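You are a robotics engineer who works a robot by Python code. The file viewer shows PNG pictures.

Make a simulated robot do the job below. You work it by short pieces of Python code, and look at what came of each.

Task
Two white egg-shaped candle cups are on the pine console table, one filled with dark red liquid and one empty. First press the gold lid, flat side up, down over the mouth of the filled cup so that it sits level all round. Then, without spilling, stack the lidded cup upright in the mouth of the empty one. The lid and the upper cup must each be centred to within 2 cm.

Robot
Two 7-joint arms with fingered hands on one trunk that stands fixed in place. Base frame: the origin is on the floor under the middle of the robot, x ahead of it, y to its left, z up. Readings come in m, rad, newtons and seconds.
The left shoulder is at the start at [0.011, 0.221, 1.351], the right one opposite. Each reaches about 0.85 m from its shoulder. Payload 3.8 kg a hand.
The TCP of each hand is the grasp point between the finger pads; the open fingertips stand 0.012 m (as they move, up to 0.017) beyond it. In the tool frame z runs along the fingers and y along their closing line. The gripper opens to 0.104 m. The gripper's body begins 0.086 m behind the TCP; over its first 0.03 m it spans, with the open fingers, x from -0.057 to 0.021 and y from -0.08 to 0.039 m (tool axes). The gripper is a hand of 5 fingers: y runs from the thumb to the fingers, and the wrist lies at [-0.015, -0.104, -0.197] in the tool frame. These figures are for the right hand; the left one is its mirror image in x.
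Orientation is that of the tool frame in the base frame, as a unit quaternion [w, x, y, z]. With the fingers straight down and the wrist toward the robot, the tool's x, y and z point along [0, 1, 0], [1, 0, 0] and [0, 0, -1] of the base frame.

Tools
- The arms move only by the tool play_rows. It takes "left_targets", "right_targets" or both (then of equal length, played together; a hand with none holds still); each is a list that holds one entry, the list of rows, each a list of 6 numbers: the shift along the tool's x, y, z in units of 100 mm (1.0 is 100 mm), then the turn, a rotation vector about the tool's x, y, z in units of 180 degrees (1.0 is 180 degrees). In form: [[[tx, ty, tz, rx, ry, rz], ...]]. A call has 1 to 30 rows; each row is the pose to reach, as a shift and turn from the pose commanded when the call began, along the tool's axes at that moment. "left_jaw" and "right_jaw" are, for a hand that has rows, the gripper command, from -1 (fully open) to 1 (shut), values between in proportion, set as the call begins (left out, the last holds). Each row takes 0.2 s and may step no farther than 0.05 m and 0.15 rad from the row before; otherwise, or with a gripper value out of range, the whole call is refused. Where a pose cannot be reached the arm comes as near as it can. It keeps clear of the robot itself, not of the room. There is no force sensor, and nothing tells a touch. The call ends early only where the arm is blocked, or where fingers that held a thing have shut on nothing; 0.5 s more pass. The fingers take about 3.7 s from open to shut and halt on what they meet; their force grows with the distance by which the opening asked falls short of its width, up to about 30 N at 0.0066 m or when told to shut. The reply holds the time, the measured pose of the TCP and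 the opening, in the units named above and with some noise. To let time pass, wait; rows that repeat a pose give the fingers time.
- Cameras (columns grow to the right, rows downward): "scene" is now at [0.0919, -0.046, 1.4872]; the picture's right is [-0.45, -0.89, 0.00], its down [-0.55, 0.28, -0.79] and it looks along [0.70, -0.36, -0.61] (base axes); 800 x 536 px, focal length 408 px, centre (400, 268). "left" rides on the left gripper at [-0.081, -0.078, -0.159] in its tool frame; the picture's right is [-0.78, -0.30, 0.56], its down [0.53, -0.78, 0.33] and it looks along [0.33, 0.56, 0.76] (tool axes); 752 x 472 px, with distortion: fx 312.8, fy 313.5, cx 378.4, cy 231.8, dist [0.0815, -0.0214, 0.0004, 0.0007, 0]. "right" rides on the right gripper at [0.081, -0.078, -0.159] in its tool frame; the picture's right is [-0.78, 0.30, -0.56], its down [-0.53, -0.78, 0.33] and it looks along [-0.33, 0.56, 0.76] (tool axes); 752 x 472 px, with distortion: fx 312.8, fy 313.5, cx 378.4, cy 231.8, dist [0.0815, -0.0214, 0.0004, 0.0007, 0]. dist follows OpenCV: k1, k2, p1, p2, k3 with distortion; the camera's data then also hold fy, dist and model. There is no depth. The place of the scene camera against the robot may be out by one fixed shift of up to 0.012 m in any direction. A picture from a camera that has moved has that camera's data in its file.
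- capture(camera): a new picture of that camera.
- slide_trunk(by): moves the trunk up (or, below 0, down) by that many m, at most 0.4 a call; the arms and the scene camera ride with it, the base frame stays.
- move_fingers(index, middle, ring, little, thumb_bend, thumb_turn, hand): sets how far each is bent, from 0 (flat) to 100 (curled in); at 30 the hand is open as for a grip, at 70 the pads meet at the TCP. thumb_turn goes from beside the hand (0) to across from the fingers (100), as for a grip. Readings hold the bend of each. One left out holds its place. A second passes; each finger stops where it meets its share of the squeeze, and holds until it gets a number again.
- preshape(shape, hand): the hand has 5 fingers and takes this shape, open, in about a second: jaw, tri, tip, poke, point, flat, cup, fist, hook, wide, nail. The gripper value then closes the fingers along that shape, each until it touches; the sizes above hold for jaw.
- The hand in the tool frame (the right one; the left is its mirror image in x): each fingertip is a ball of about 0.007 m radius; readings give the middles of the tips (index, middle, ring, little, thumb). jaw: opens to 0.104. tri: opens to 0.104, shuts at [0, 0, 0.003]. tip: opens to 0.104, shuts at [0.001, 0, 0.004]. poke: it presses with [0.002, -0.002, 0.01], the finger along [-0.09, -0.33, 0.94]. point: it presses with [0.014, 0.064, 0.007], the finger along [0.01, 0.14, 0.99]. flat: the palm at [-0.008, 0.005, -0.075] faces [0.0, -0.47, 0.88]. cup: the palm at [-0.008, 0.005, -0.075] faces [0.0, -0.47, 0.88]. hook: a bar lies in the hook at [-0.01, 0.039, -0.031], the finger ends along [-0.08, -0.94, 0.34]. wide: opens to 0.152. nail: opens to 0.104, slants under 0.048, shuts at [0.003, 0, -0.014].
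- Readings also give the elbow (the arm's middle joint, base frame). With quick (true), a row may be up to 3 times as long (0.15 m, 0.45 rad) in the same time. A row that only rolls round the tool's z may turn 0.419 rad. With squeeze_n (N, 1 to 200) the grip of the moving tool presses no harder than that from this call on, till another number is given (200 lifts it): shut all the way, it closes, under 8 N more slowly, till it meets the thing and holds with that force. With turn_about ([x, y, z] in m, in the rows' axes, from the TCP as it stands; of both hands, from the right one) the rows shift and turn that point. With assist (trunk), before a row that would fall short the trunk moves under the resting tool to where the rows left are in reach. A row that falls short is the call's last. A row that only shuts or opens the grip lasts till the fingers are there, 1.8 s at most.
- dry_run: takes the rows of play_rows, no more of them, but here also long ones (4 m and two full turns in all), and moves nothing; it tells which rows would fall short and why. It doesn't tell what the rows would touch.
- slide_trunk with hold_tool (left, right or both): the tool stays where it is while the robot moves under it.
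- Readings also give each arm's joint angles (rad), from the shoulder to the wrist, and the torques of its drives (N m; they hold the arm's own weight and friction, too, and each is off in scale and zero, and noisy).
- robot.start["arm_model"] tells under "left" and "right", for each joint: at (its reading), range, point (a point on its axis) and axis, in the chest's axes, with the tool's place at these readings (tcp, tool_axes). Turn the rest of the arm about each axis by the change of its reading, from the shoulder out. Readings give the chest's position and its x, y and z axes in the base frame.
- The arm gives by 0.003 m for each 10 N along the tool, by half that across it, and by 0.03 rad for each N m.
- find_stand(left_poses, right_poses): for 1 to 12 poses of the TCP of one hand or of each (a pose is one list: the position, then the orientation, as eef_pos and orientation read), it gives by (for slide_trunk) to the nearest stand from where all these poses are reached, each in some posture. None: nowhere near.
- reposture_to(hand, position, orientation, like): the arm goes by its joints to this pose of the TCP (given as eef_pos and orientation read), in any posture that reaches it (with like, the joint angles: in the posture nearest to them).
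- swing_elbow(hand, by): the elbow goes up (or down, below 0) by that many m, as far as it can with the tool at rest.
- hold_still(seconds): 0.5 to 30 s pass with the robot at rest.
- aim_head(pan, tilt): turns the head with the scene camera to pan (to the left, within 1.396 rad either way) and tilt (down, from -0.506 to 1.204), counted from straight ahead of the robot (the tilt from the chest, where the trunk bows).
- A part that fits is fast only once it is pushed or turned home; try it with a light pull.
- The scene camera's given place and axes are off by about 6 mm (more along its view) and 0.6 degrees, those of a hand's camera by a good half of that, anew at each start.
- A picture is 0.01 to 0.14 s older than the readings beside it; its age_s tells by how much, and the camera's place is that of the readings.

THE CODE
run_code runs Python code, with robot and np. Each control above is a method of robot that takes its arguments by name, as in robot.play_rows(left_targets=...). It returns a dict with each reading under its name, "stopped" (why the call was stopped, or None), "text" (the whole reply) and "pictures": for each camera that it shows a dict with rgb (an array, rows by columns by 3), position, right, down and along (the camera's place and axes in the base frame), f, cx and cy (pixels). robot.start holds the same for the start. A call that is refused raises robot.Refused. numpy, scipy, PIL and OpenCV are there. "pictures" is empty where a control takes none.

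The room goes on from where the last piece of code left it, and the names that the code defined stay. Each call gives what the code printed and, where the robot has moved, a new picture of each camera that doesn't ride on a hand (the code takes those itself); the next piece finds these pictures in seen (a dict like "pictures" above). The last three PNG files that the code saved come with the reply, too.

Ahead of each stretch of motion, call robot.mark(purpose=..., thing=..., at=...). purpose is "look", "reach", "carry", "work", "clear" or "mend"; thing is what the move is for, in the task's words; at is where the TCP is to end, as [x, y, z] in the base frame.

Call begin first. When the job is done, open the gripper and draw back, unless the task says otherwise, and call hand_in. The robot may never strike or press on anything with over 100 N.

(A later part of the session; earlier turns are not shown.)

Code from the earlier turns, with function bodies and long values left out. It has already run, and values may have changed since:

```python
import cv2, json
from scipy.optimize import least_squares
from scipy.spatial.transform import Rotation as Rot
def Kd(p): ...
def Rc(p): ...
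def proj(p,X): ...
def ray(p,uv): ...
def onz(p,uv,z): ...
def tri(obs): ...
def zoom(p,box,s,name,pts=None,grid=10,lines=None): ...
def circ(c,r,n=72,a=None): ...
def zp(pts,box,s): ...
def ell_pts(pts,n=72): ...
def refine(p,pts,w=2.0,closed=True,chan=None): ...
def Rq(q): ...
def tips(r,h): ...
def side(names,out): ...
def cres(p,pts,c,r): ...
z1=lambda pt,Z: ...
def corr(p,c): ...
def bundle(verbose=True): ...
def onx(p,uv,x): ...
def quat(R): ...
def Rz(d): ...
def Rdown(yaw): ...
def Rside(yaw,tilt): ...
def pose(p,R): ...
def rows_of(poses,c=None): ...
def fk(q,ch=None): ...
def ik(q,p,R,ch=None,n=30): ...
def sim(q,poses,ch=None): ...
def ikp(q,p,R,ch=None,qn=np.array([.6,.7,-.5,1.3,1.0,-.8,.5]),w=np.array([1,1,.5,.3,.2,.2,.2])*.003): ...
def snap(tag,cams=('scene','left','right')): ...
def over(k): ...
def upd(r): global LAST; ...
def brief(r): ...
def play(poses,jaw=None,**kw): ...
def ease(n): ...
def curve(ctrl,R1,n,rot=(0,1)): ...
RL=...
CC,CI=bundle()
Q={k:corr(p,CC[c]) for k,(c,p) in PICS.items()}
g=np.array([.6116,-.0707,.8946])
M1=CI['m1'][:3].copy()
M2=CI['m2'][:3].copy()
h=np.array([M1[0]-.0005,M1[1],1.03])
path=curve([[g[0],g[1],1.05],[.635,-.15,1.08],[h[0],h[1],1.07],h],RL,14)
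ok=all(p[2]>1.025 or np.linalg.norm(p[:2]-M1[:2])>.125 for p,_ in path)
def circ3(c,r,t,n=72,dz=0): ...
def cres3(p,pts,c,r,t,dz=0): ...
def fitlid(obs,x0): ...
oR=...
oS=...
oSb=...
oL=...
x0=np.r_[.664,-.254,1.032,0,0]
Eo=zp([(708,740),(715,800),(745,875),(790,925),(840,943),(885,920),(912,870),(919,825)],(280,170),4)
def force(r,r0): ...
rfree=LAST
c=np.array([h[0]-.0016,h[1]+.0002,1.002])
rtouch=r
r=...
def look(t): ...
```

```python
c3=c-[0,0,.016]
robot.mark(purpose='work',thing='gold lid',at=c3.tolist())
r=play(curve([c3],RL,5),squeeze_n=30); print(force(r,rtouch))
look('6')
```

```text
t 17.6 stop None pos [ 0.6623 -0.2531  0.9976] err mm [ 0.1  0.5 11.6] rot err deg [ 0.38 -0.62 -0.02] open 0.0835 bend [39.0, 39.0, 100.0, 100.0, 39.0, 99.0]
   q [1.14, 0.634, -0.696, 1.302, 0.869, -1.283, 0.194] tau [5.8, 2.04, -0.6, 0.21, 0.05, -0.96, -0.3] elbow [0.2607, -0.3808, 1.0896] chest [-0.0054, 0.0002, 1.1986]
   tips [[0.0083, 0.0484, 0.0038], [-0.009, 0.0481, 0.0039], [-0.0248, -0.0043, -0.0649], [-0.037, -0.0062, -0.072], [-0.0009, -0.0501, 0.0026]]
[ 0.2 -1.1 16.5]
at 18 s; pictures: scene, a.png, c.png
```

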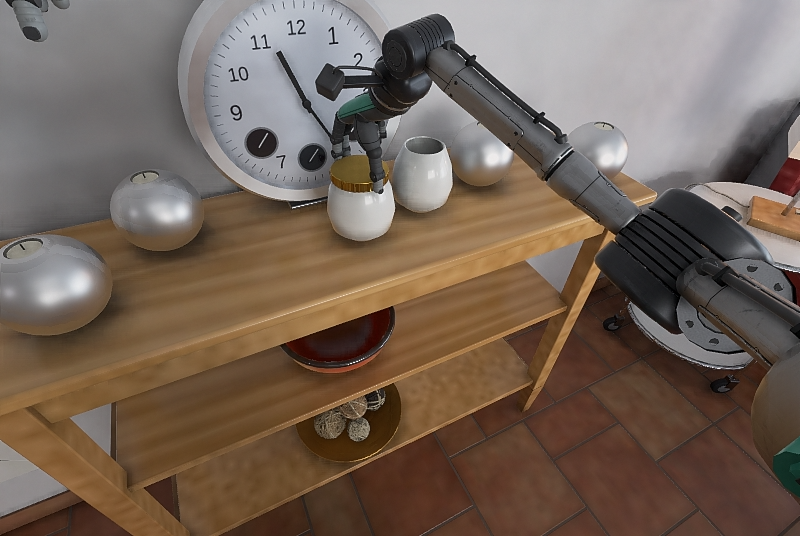

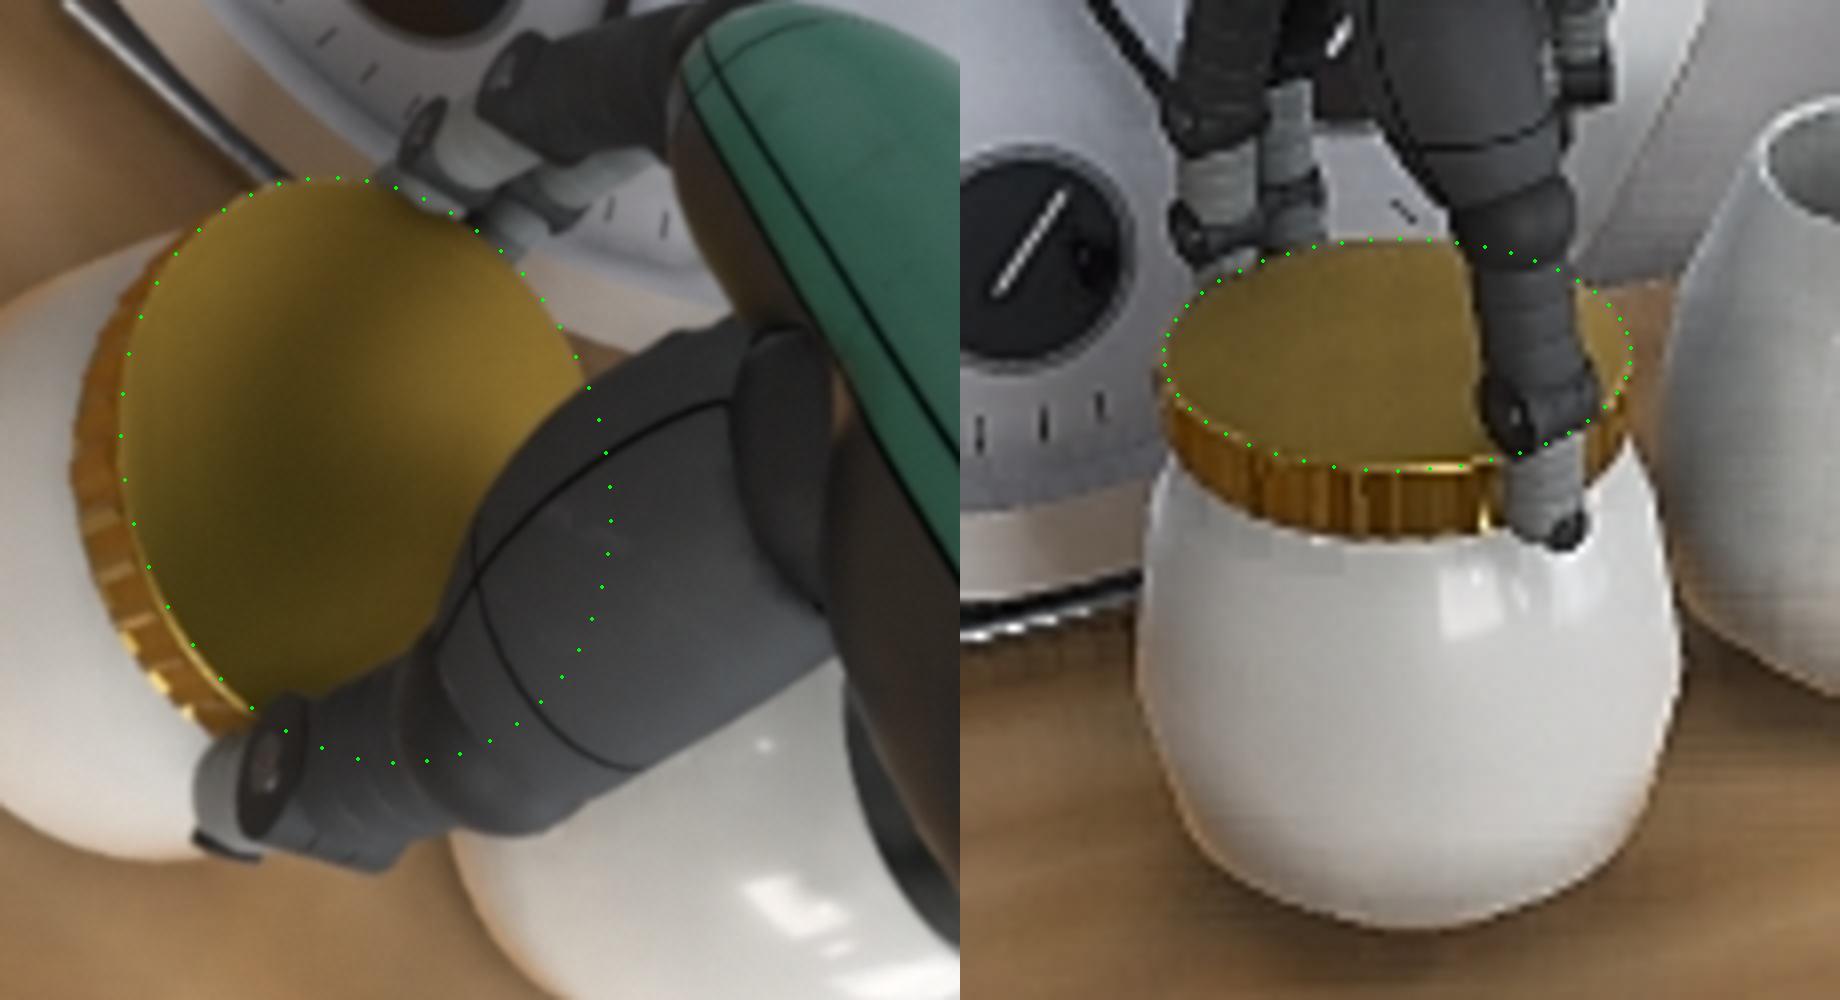

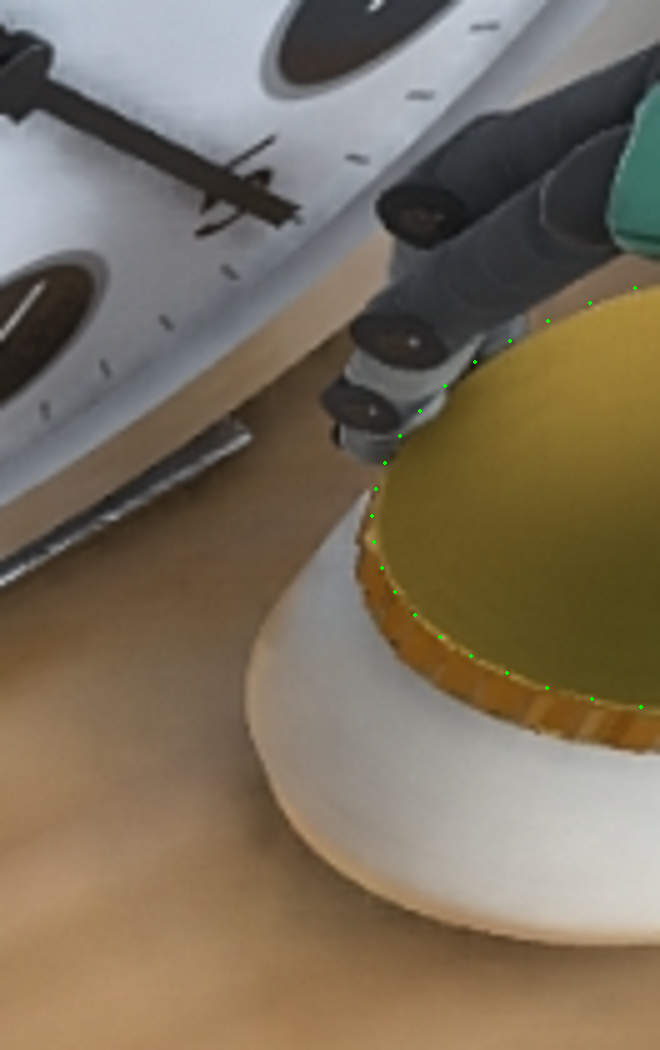

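```python
c4=c-[0,0,.021]
robot.mark(purpose='work',thing='gold lid',at=c4.tolist())
r=play(curve([c4],RL,3)); print(force(r,rtouch))
if not r['stopped']:
    c5=c+[0,0,.007]
    robot.mark(purpose='work',thing='gold lid',at=c5.tolist())
    r=play(curve([c5],RL,7)); print(force(r,rtouch))
look('7')
```

```text
t 18.4 stop None pos [ 0.6621 -0.2536  0.996 ] err mm [-0.1  0.  15. ] rot err deg [ 0.25 -0.96  0.07] open 0.0816 bend [39.0, 39.0, 100.0, 100.0, 41.0, 99.0]
   q [1.136, 0.634, -0.696, 1.302, 0.867, -1.278, 0.194] tau [2.53, 1.43, -2.58, -0.89, 0.3, -1.49, -0.32] elbow [0.2627, -0.3812, 1.0896] chest [-0.0063, -0.0005, 1.2001]
   tips [[0.0083, 0.0484, 0.0038], [-0.0091, 0.0471, 0.0024], [-0.0248, -0.0043, -0.0649], [-0.037, -0.0062, -0.072], [-0.0012, -0.0486, 0.0032]]
[ 0.1 -1.8 21.7]
t 20.1 stop None pos [ 0.6626 -0.255   1.0084] err mm [ 0.4 -1.4 -0.6] rot err deg [0.24 0.1  0.23] open 0.0819 bend [39.0, 39.0, 100.0, 100.0, 41.0, 99.0]
   q [1.166, 0.63, -0.691, 1.299, 0.876, -1.321, 0.188] tau [16.92, 2.32, 4.49, 4.06, -0.11, 0.7, -0.03] elbow [0.2621, -0.3735, 1.0975] chest [-0.0035, 0.0007, 1.1994]
   tips [[0.0083, 0.0484, 0.0038], [-0.0091, 0.0471, 0.0024], [-0.0248, -0.0043, -0.0649], [-0.037, -0.0062, -0.072], [-0.0012, -0.0486, 0.0032]]
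[-0.1 -1.1 -0.3]
at 20 s; pictures: scene, a.png, c.png
```

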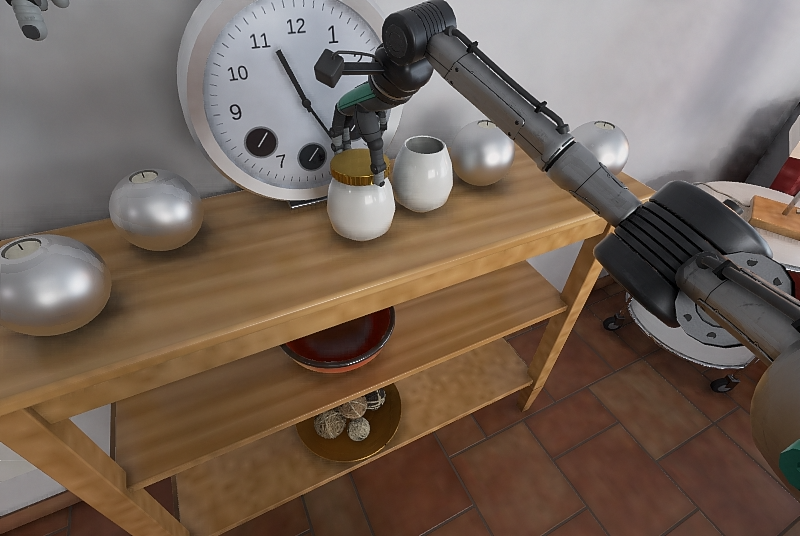

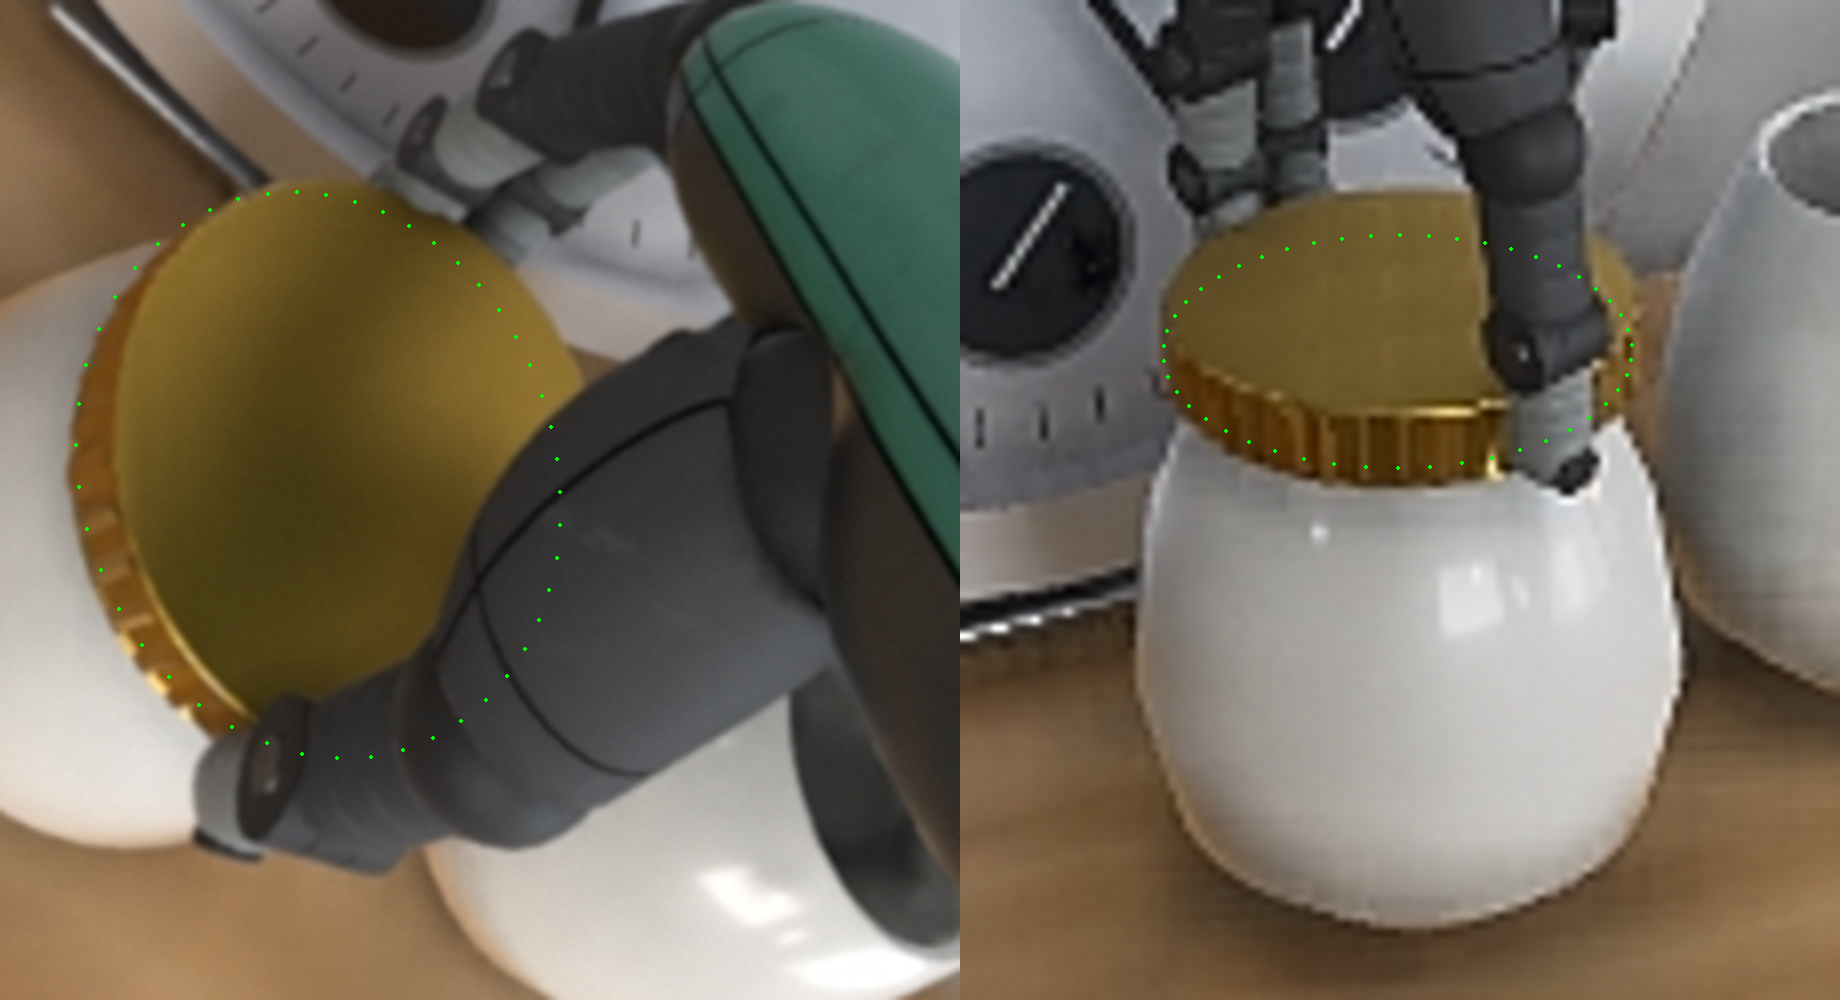

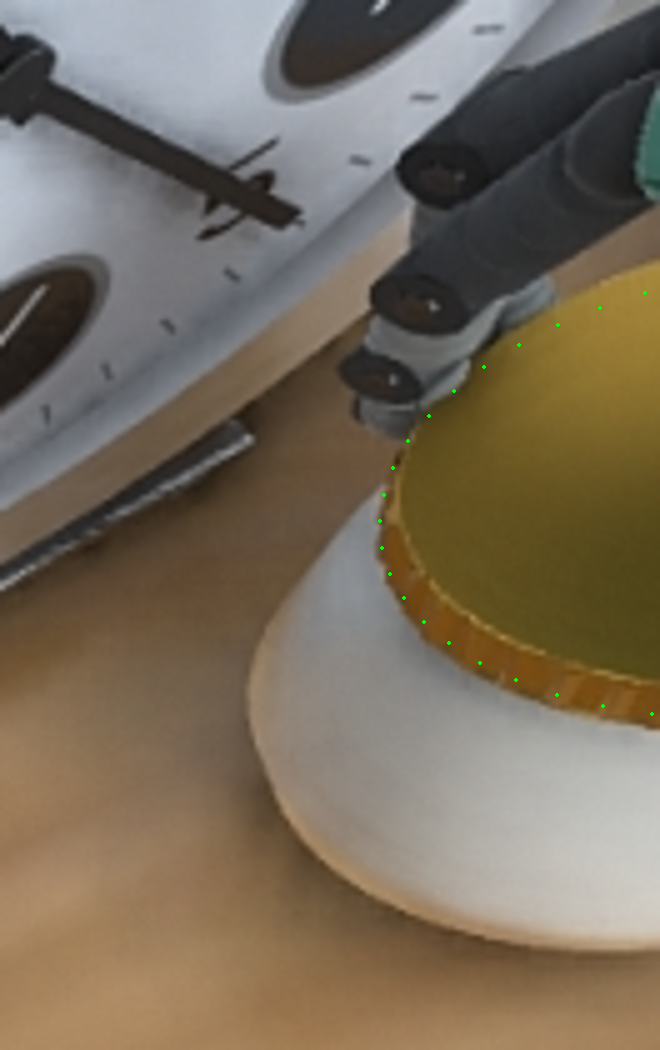

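```python
def autolid(t,x0,show=True):
    obs=[]
    for it in range(2):
        obs=[]
        for cam,w in [('right',.5),('scene',1),('left',.7)]:
            k=cam+t; pts=proj(Q[k],circ3(x0[:3],.0446,x0[3:],90))
            e=refine(Q[k],pts,3.0 if (it==0 and cam!='scene') else 1.5)
            if cam=='right': e=e[((e[:,0]<338)&(e[:,1]<345))|((e[:,0]<372)&(e[:,1]<250))|((e[:,0]>410)&(e[:,1]<264))]
            if cam=='scene': e=e[((e[:,0]<366)|(e[:,0]>386.5))&~((e[:,0]>333)&(e[:,0]<352)&(e[:,1]<e[:,1].mean()))]
            obs.append((k,e,.0446,0,w))
        x0=fitlid(obs,x0)
    return x0
for t,z in [('4',1.0322),('5',1.002),('6',1.002),('7',1.012)]:
    print(t); xl=autolid(t,np.r_[.665,-.254,z,0,0])
def shift(k1,k2,box):
    a=cv2.cvtColor(Q[k1]['rgb'],cv2.COLOR_RGB2GRAY)[box[1]:box[3],box[0]:box[2]].astype(np.float32)
    b=cv2.cvtColor(Q[k2]['rgb'],cv2.COLOR_RGB2GRAY)[box[1]:box[3],box[0]:box[2]].astype(np.float32)
    W=np.eye(2,3,dtype=np.float32); cv2.findTransformECC(a,b,W,cv2.MOTION_TRANSLATION,(3,100,1e-6),None,3); return W[:,2]
for t in '567':
    print(t,'scene cup',(shift('scene4','scene'+t,(322,202,392,248))-shift('scene4','scene'+t,(240,122,328,180))).round(2),'left cup',(shift('left4','left'+t,(660,195,750,238))-shift('left4','left'+t,(580,90,670,150))).round(2))
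```

```text
4
centre [ 0.6664 -0.254   1.0325] tilt deg [-0.53 -0.21] rms 0.57
centre [ 0.6666 -0.254   1.0324] tilt deg [-0.75  0.07] rms 0.58
5
centre [ 0.6654 -0.2539  1.0008] tilt deg [-0.22 -0.44] rms 0.72
centre [ 0.6658 -0.254   1.0006] tilt deg [-0.26 -0.3 ] rms 0.64
6
centre [ 0.6645 -0.2539  1.0012] tilt deg [-0.27 -0.4 ] rms 0.76
centre [ 0.6642 -0.2538  1.0013] tilt deg [-0.01  0.02] rms 0.59
7
centre [ 0.6651 -0.255   1.011 ] tilt deg [-0.85  0.66] rms 0.86
centre [ 0.6653 -0.2552  1.0108] tilt deg [-0.82  0.87] rms 0.61
5 scene cup [-0.13 -0.13] left cup [ 0.09 -0.08]
6 scene cup [-0.31 -0.4 ] left cup [-0.31 -0.53]
7 scene cup [0.02 0.04] left cup [0.04 0.08]
at 20 s; pictures: none, as the robot has not moved
```

```python
RL2=Rot.from_rotvec(np.radians([.5,-.6,0])).as_matrix()@RL
cx,cy=c[0]-.0006,c[1]+.0002
robot.mark(purpose='work',thing='gold lid',at=[cx,cy,1.033])
r=play(curve([[cx,cy,1.033]],RL2,4))
robot.mark(purpose='work',thing='gold lid',at=[cx,cy,.983])
r=play([(np.array([cx,cy,z]),RL2) for z in [1.029,1.021,1.013,1.007,1.003,1.0,.997,.993,.989,.986,.984,.983]]); print(force(r,rtouch))
snap('8'); autolid('8',np.r_[.665,-.254,1.001,0,0])
robot.mark(purpose='work',thing='gold lid',at=[cx,cy,1.001])
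r=play(curve([[cx,cy,1.001]],RL2,7)); print(force(r,rtouch))
look('9'); autolid('9',np.r_[.665,-.254,1.001,0,0])
for t in '5689': print(t,'lid vs cup',(shift('scene6','scene'+t,(333,174,366,196))-shift('scene6','scene'+t,(322,202,392,248))).round(2))
```

```text
t 21.4 stop None pos [ 0.663  -0.2549  1.0318] err mm [ 1.4 -1.5 -1.2] rot err deg [-0.12 -0.02  0.23] open 0.0819 bend [39.0, 39.0, 100.0, 100.0, 41.0, 99.0]
   q [1.213, 0.639, -0.702, 1.302, 0.901, -1.346, 0.194] tau [16.97, 2.81, 4.48, 3.7, -0.13, 0.7, -0.03] elbow [0.267, -0.3793, 1.1092] chest [-0.0034, 0.0007, 1.1994]
   tips [[0.0083, 0.0484, 0.0038], [-0.0091, 0.0471, 0.0024], [-0.0248, -0.0043, -0.0649], [-0.037, -0.0062, -0.072], [-0.0012, -0.0486, 0.0032]]
t 23.9 stop None pos [ 0.6622 -0.2539  0.9966] err mm [ 0.6 -0.5 13.6] rot err deg [-0.07 -0.66  0.3 ] open 0.0814 bend [39.0, 39.0, 100.0, 100.0, 41.0, 99.0]
   q [1.138, 0.642, -0.705, 1.309, 0.876, -1.269, 0.199] tau [4.21, 1.72, -1.59, -0.38, 0.16, -1.12, -0.31] elbow [0.2578, -0.3834, 1.0912] chest [-0.0047, 0.0012, 1.1992]
   tips [[0.0083, 0.0484, 0.0038], [-0.0091, 0.0471, 0.0024], [-0.0248, -0.0043, -0.0649], [-0.037, -0.0062, -0.072], [-0.0012, -0.0486, 0.0032]]
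[-0.6 -1.4 19.2]
centre [ 0.6648 -0.2534  1.0009] tilt deg [-1.03  0.15] rms 0.74
centre [ 0.6645 -0.2533  1.0008] tilt deg [-0.93  0.66] rms 0.57
t 25.7 stop None pos [ 0.6617 -0.2534  0.9997] err mm [ 0.1  0.  -1.3] rot err deg [-0.05  0.07  0.14] open 0.0815 bend [39.0, 39.0, 100.0, 100.0, 41.0, 99.0]
   q [1.145, 0.646, -0.702, 1.316, 0.88, -1.292, 0.199] tau [16.96, 2.21, 4.68, 3.48, -0.02, 0.73, -0.1] elbow [0.2596, -0.3817, 1.095] chest [-0.003, 0.0005, 1.1977]
   tips [[0.0083, 0.0484, 0.0038], [-0.0091, 0.0471, 0.0024], [-0.0248, -0.0043, -0.0649], [-0.037, -0.0062, -0.072], [-0.0012, -0.0486, 0.0032]]
[-1.6 -0.9  0.2]
centre [ 0.6648 -0.2544  1.003 ] tilt deg [-1.25  0.49] rms 0.94
centre [ 0.6646 -0.2547  1.0031] tilt deg [-1.31  0.45] rms 0.62
5 lid vs cup [ 0.16 -0.05]
6 lid vs cup [0. 0.]
8 lid vs cup [0.22 0.08]
9 lid vs cup [ 1.07 -1.15]
at 26 s; pictures: scene, a.png, c.png
```

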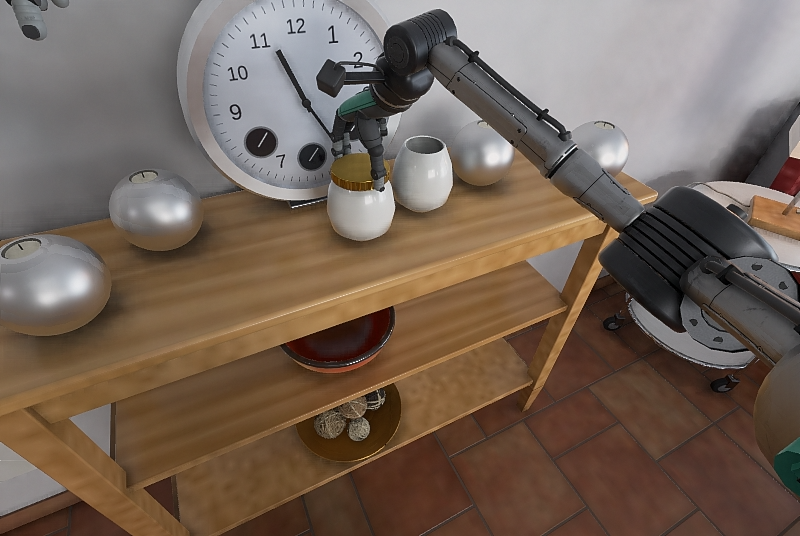

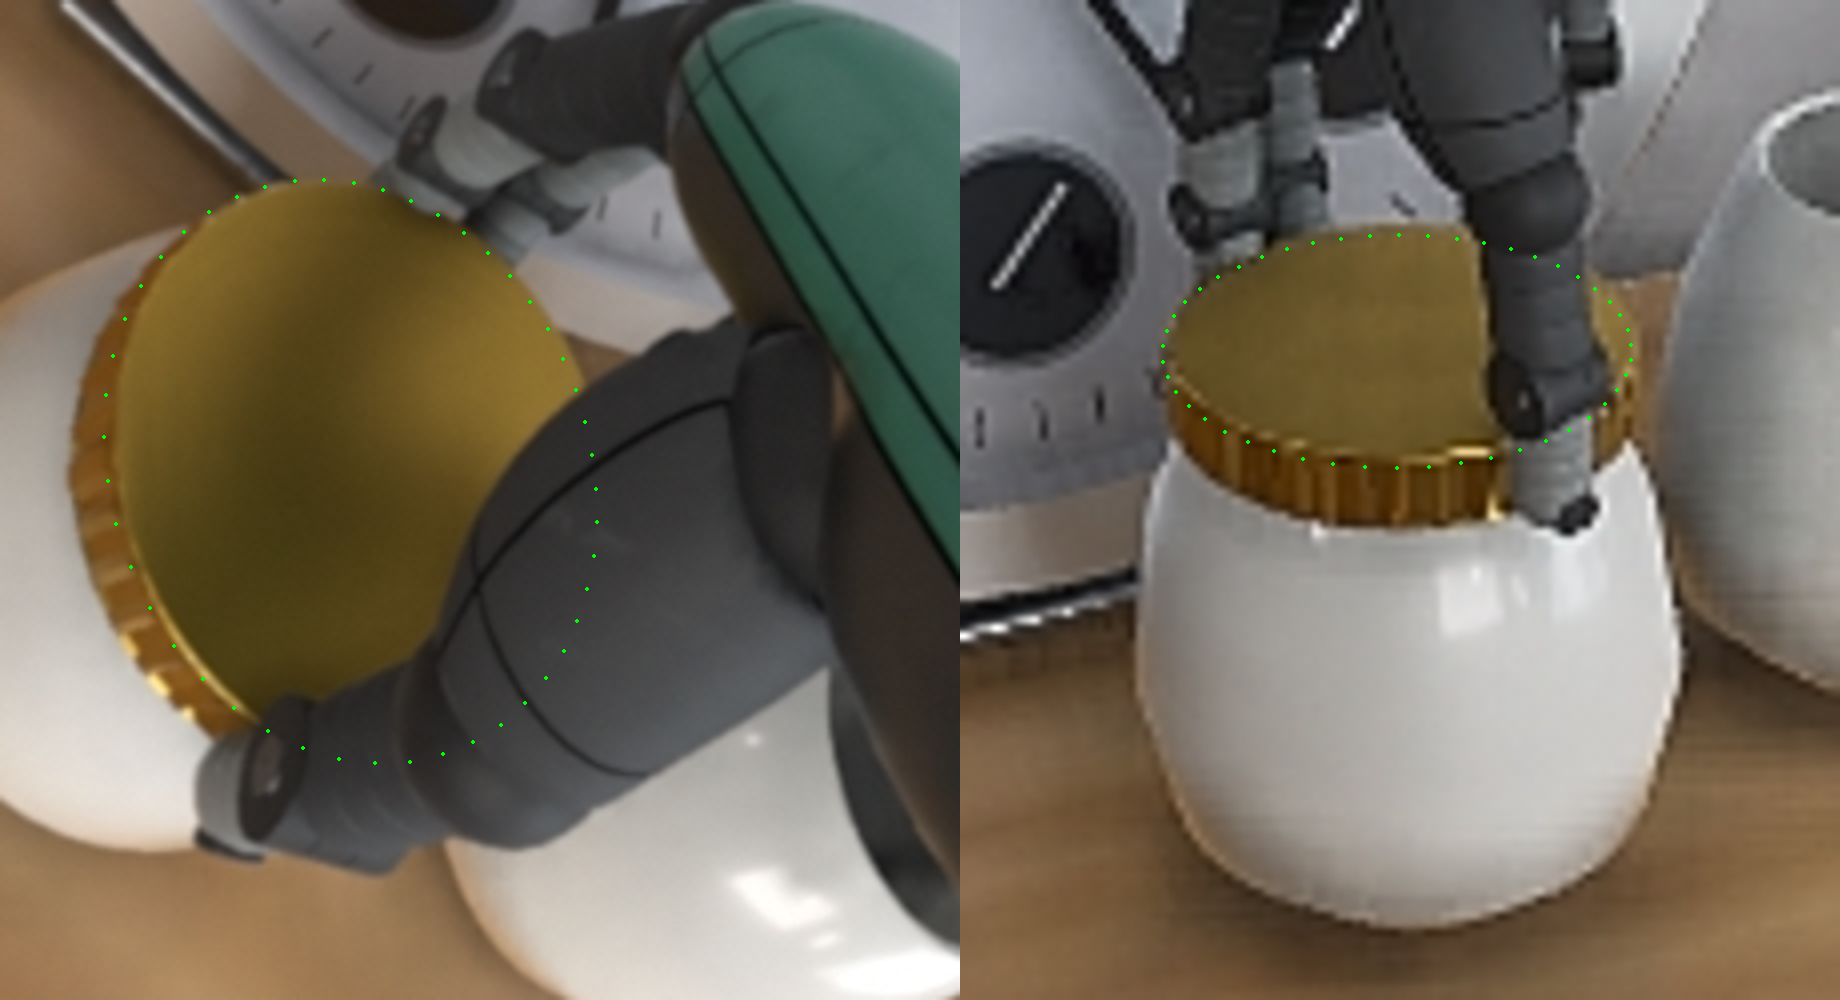

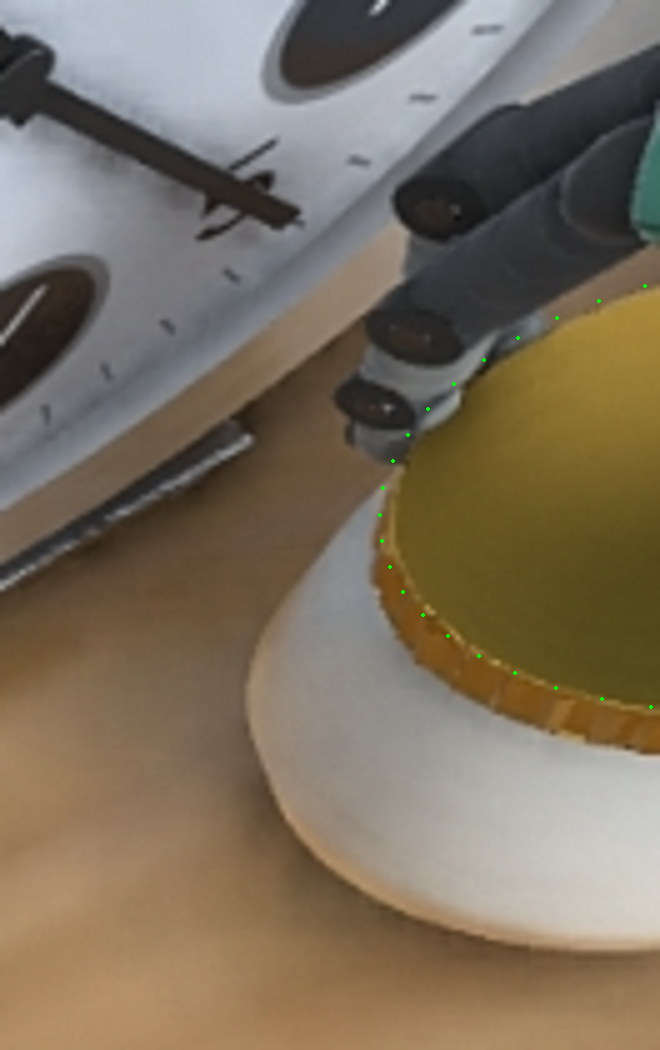

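```python
s0=np.array([cx,cy+.0006,.997])
robot.mark(purpose='work',thing='gold lid',at=s0.tolist())
r=play(curve([s0],RL,2)); print(force(r,rtouch))
r=play([(s0,RL)],jaw=-1)
u=np.array([.6642,-.2536,1.027])
robot.mark(purpose='reach',thing='gold lid',at=u.tolist())
r=play(curve([[s0[0],s0[1],1.02],u],RL,4))
r=play([(u,RL)],jaw=1)
look('10'); autolid('10',np.r_[.665,-.254,1.001,0,0])
```

```text
t 26.3 stop None pos [ 0.6624 -0.2531  0.9984] err mm [ 0.8 -0.3  1.4] rot err deg [ 0.25 -0.06  0.23] open 0.0815 bend [39.0, 39.0, 100.0, 100.0, 41.0, 99.0]
   q [1.15, 0.639, -0.705, 1.306, 0.878, -1.297, 0.197] tau [15.55, 1.77, 3.57, 3.24, 0.04, 0.61, -0.07] elbow [0.2642, -0.3801, 1.0913] chest [-0.003, 0.0005, 1.1977]
   tips [[0.0083, 0.0484, 0.0038], [-0.0091, 0.0471, 0.0024], [-0.0248, -0.0043, -0.0649], [-0.037, -0.0062, -0.072], [-0.0011, -0.0502, 0.0027]]
[-1.7 -1.7  2.6]
t 28.0 stop None pos [ 0.6619 -0.2526  0.9965] err mm [ 0.3  0.2 -0.5] rot err deg [0.32 0.03 0.23] open 0.1033 bend [30.0, 30.0, 95.0, 97.0, 30.0, 97.0]
   q [1.148, 0.637, -0.707, 1.302, 0.878, -1.295, 0.195] tau [16.39, 2.71, 4.58, 3.82, -0.08, 0.74, -0.09] elbow [0.2617, -0.3791, 1.0948] chest [-0.0028, 0.0006, 1.1977]
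   tips [[0.0094, 0.0578, 0.0028], [-0.0092, 0.0583, 0.0039], [-0.0244, -0.0078, -0.0559], [-0.0365, -0.0077, -0.0634], [0.0004, -0.0599, 0.0016]]
t 29.1 stop None pos [ 0.6642 -0.2542  1.0266] err mm [ 0.  -0.6 -0.4] rot err deg [0.32 0.03 0.23] open 0.1033 bend [30.0, 30.0, 95.0, 96.0, 30.0, 97.0]
   q [1.206, 0.623, -0.696, 1.285, 0.888, -1.349, 0.185] tau [16.87, 2.1, 4.64, 3.31, -0.11, 0.66, -0.07] elbow [0.27, -0.3767, 1.103] chest [-0.0028, 0.0007, 1.1977]
   tips [[0.0094, 0.0578, 0.0028], [-0.0092, 0.0583, 0.0039], [-0.0247, -0.0067, -0.0543], [-0.0361, -0.0087, -0.0606], [0.0004, -0.0599, 0.0016]]
t 33.5 stop None pos [ 0.6645 -0.2543  1.027 ] err mm [ 0.3 -0.7  0. ] rot err deg [0.32 0.03 0.23] open 0.0 bend [70.0, 71.0, 95.0, 96.0, 70.0, 100.0]
   q [1.208, 0.623, -0.696, 1.281, 0.887, -1.349, 0.183] tau [16.73, 2.25, 4.38, 3.62, -0.09, 0.74, -0.08] elbow [0.271, -0.3747, 1.105] chest [-0.0028, 0.0006, 1.1977]
   tips [[0.01, 0.0032, 0.0043], [-0.0095, 0.0039, 0.0024], [-0.0247, -0.0067, -0.0543], [-0.036, -0.0092, -0.0625], [0.0, -0.0058, 0.0031]]
centre [ 0.6635 -0.2536  1.0017] tilt deg [-0.86  0.3 ] rms 0.91
centre [ 0.6631 -0.2535  1.0016] tilt deg [-0.23  0.48] rms 0.69
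at 33 s; pictures: scene, a.png, c.png
```

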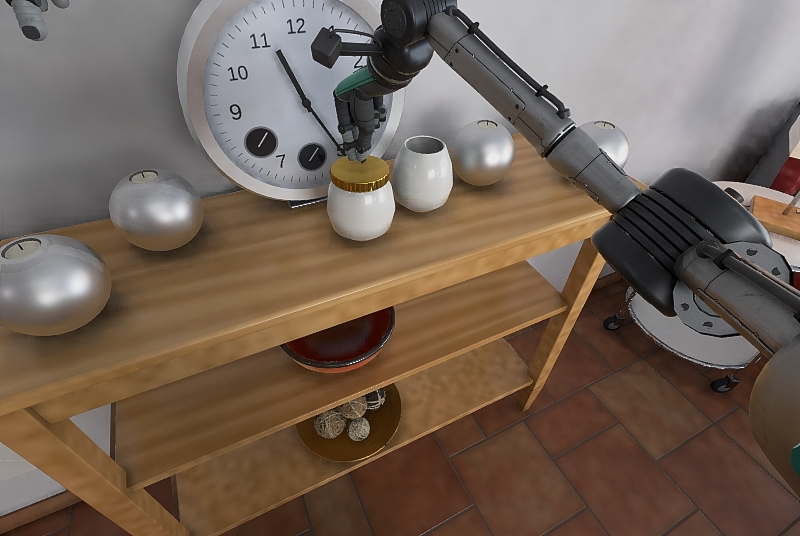

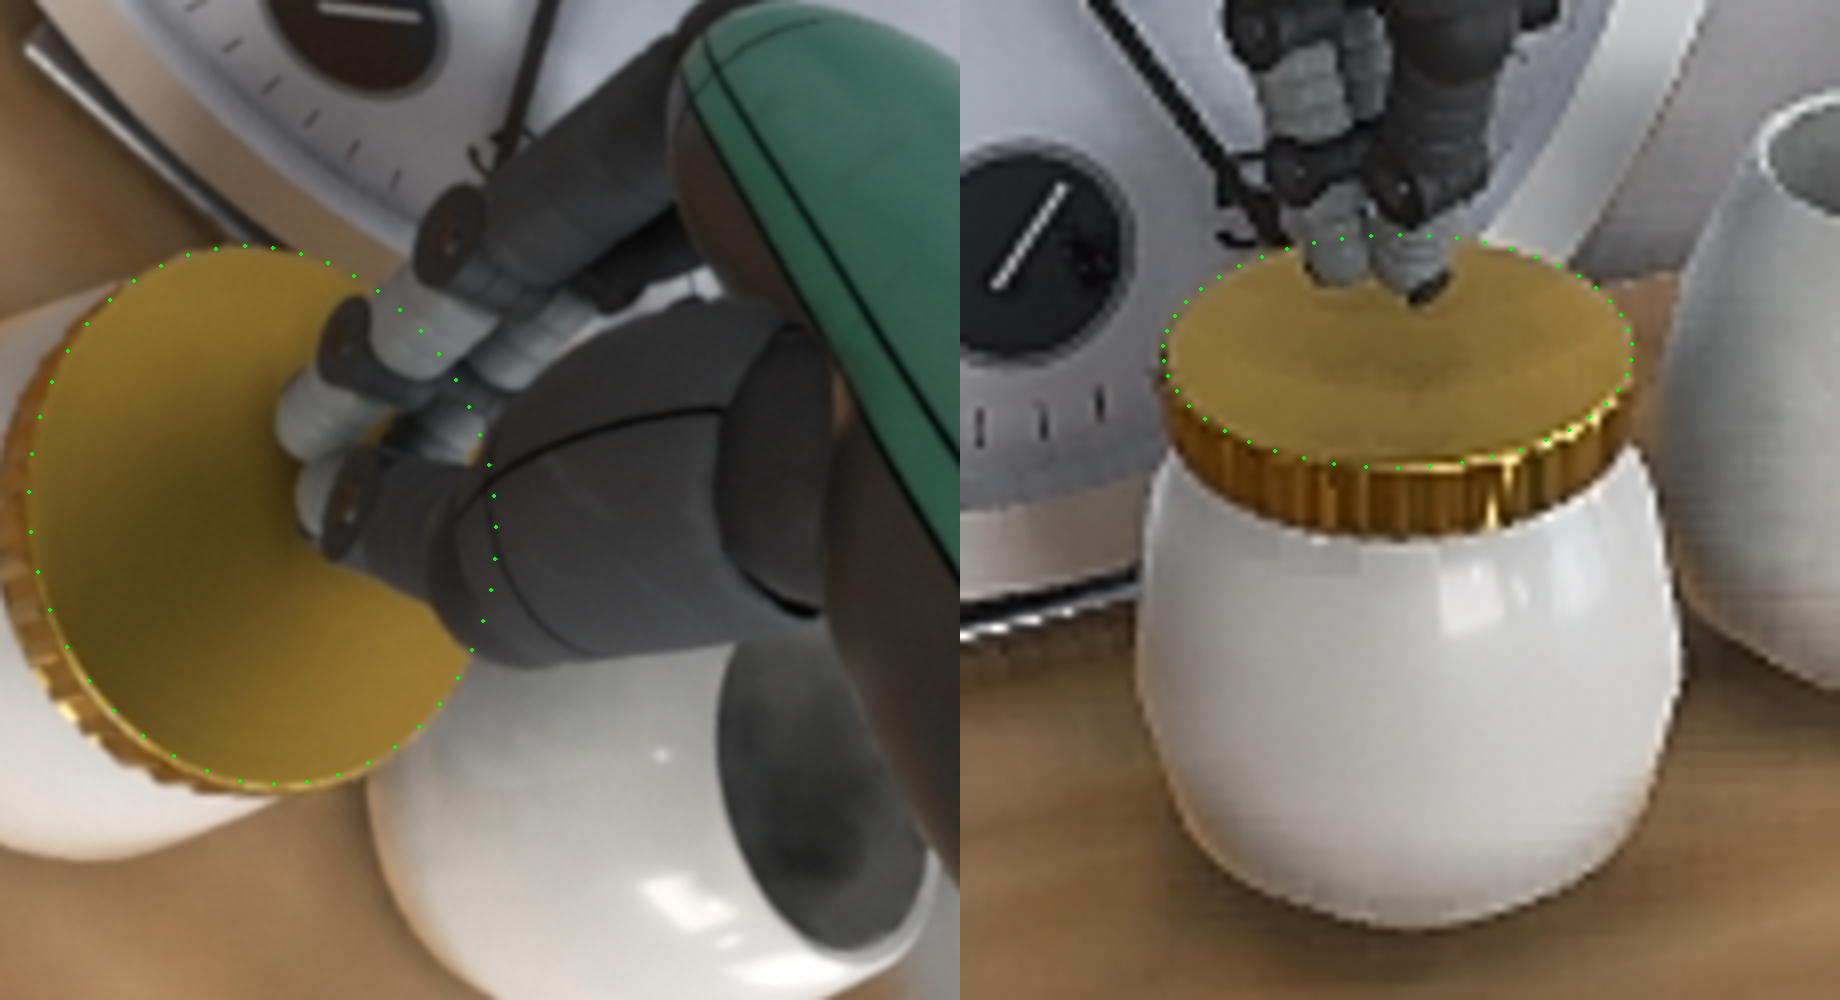

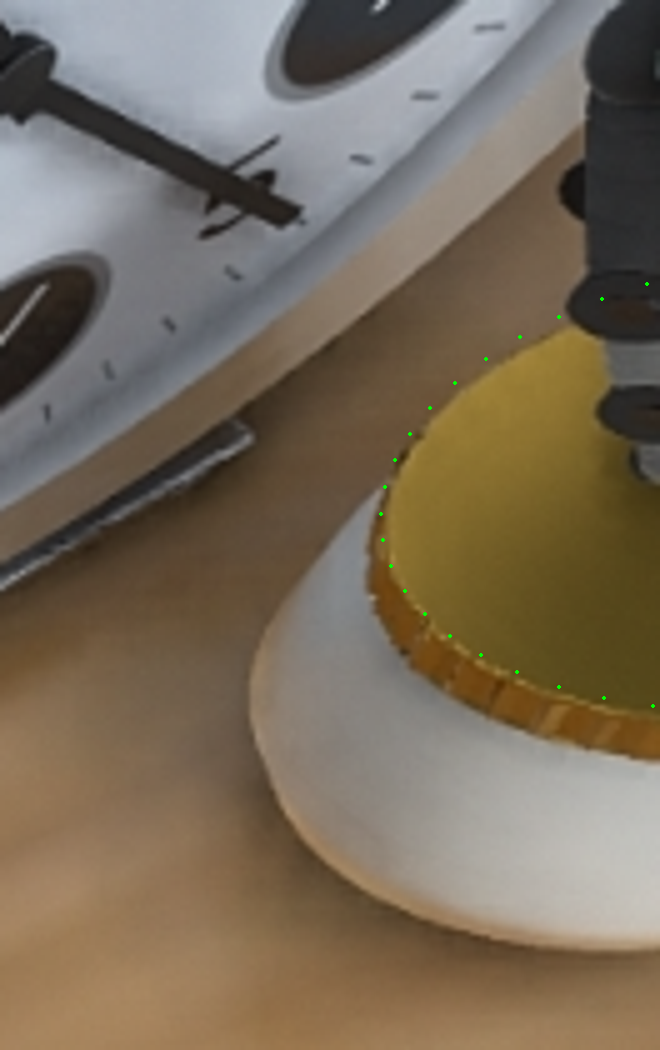

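```python
rfree=LAST
robot.mark(purpose='work',thing='gold lid',at=[u[0],u[1],1.01])
r=play([(np.array([u[0],u[1],z]),RL) for z in [1.023,1.017,1.013,1.009,1.005,1.001,.997,.994]]); F=force(r,rfree); print(F)
if not r['stopped'] and F[2]<35:
    dz=min(.016,(45-F[2])*.0007)
    r=play(curve([[u[0],u[1],.994-dz]],RL,5)); F=force(r,rfree); print(F)
look('11')
for t in ['10','11']: print(t,'lid vs cup',(shift('scene10','scene'+t,(333,174,386,196))-shift('scene10','scene'+t,(322,202,392,248))).round(2))
```

```text
t 35.5 stop None pos [ 0.666  -0.2522  1.014 ] err mm [ 1.8  1.4 20. ] rot err deg [ 0.7  -1.48  0.23] open 0.0 bend [72.0, 74.0, 100.0, 100.0, 77.0, 100.0]
   q [1.168, 0.625, -0.689, 1.286, 0.876, -1.292, 0.183] tau [-0.77, 2.78, -4.59, -2.4, 0.06, -3.19, -0.51] elbow [0.2623, -0.3791, 1.1002] chest [-0.0063, 0.0023, 1.2001]
   tips [[0.0085, -0.0003, 0.0033], [-0.0096, -0.0037, 0.0002], [-0.0242, -0.0048, -0.0641], [-0.037, -0.0054, -0.07], [0.0008, 0.004, -0.0012]]
[ 6.1  1.2 25.5]
t 37.2 stop None pos [ 0.6661 -0.2527  1.0119] err mm [ 1.9  0.9 31.6] rot err deg [ 1.25 -2.25  0.14] open 0.0022 bend [72.0, 74.0, 99.0, 100.0, 65.0, 100.0]
   q [1.155, 0.628, -0.682, 1.288, 0.874, -1.272, 0.183] tau [-12.14, 0.47, -10.66, -5.07, 0.91, -5.24, -0.66] elbow [0.2625, -0.3805, 1.0944] chest [-0.0084, 0.0015, 1.1977]
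   tips [[0.0098, -0.0029, 0.0021], [-0.0116, -0.005, 0.0007], [-0.0257, -0.0058, -0.061], [-0.0357, -0.0074, -0.0669], [-0.0003, -0.0014, -0.0034]]
[ 9.2 -2.1 41.8]
10 lid vs cup [ 0. -0.]
11 lid vs cup [-0.1   0.44]
at 37 s; pictures: scene, a.png, c.png
```

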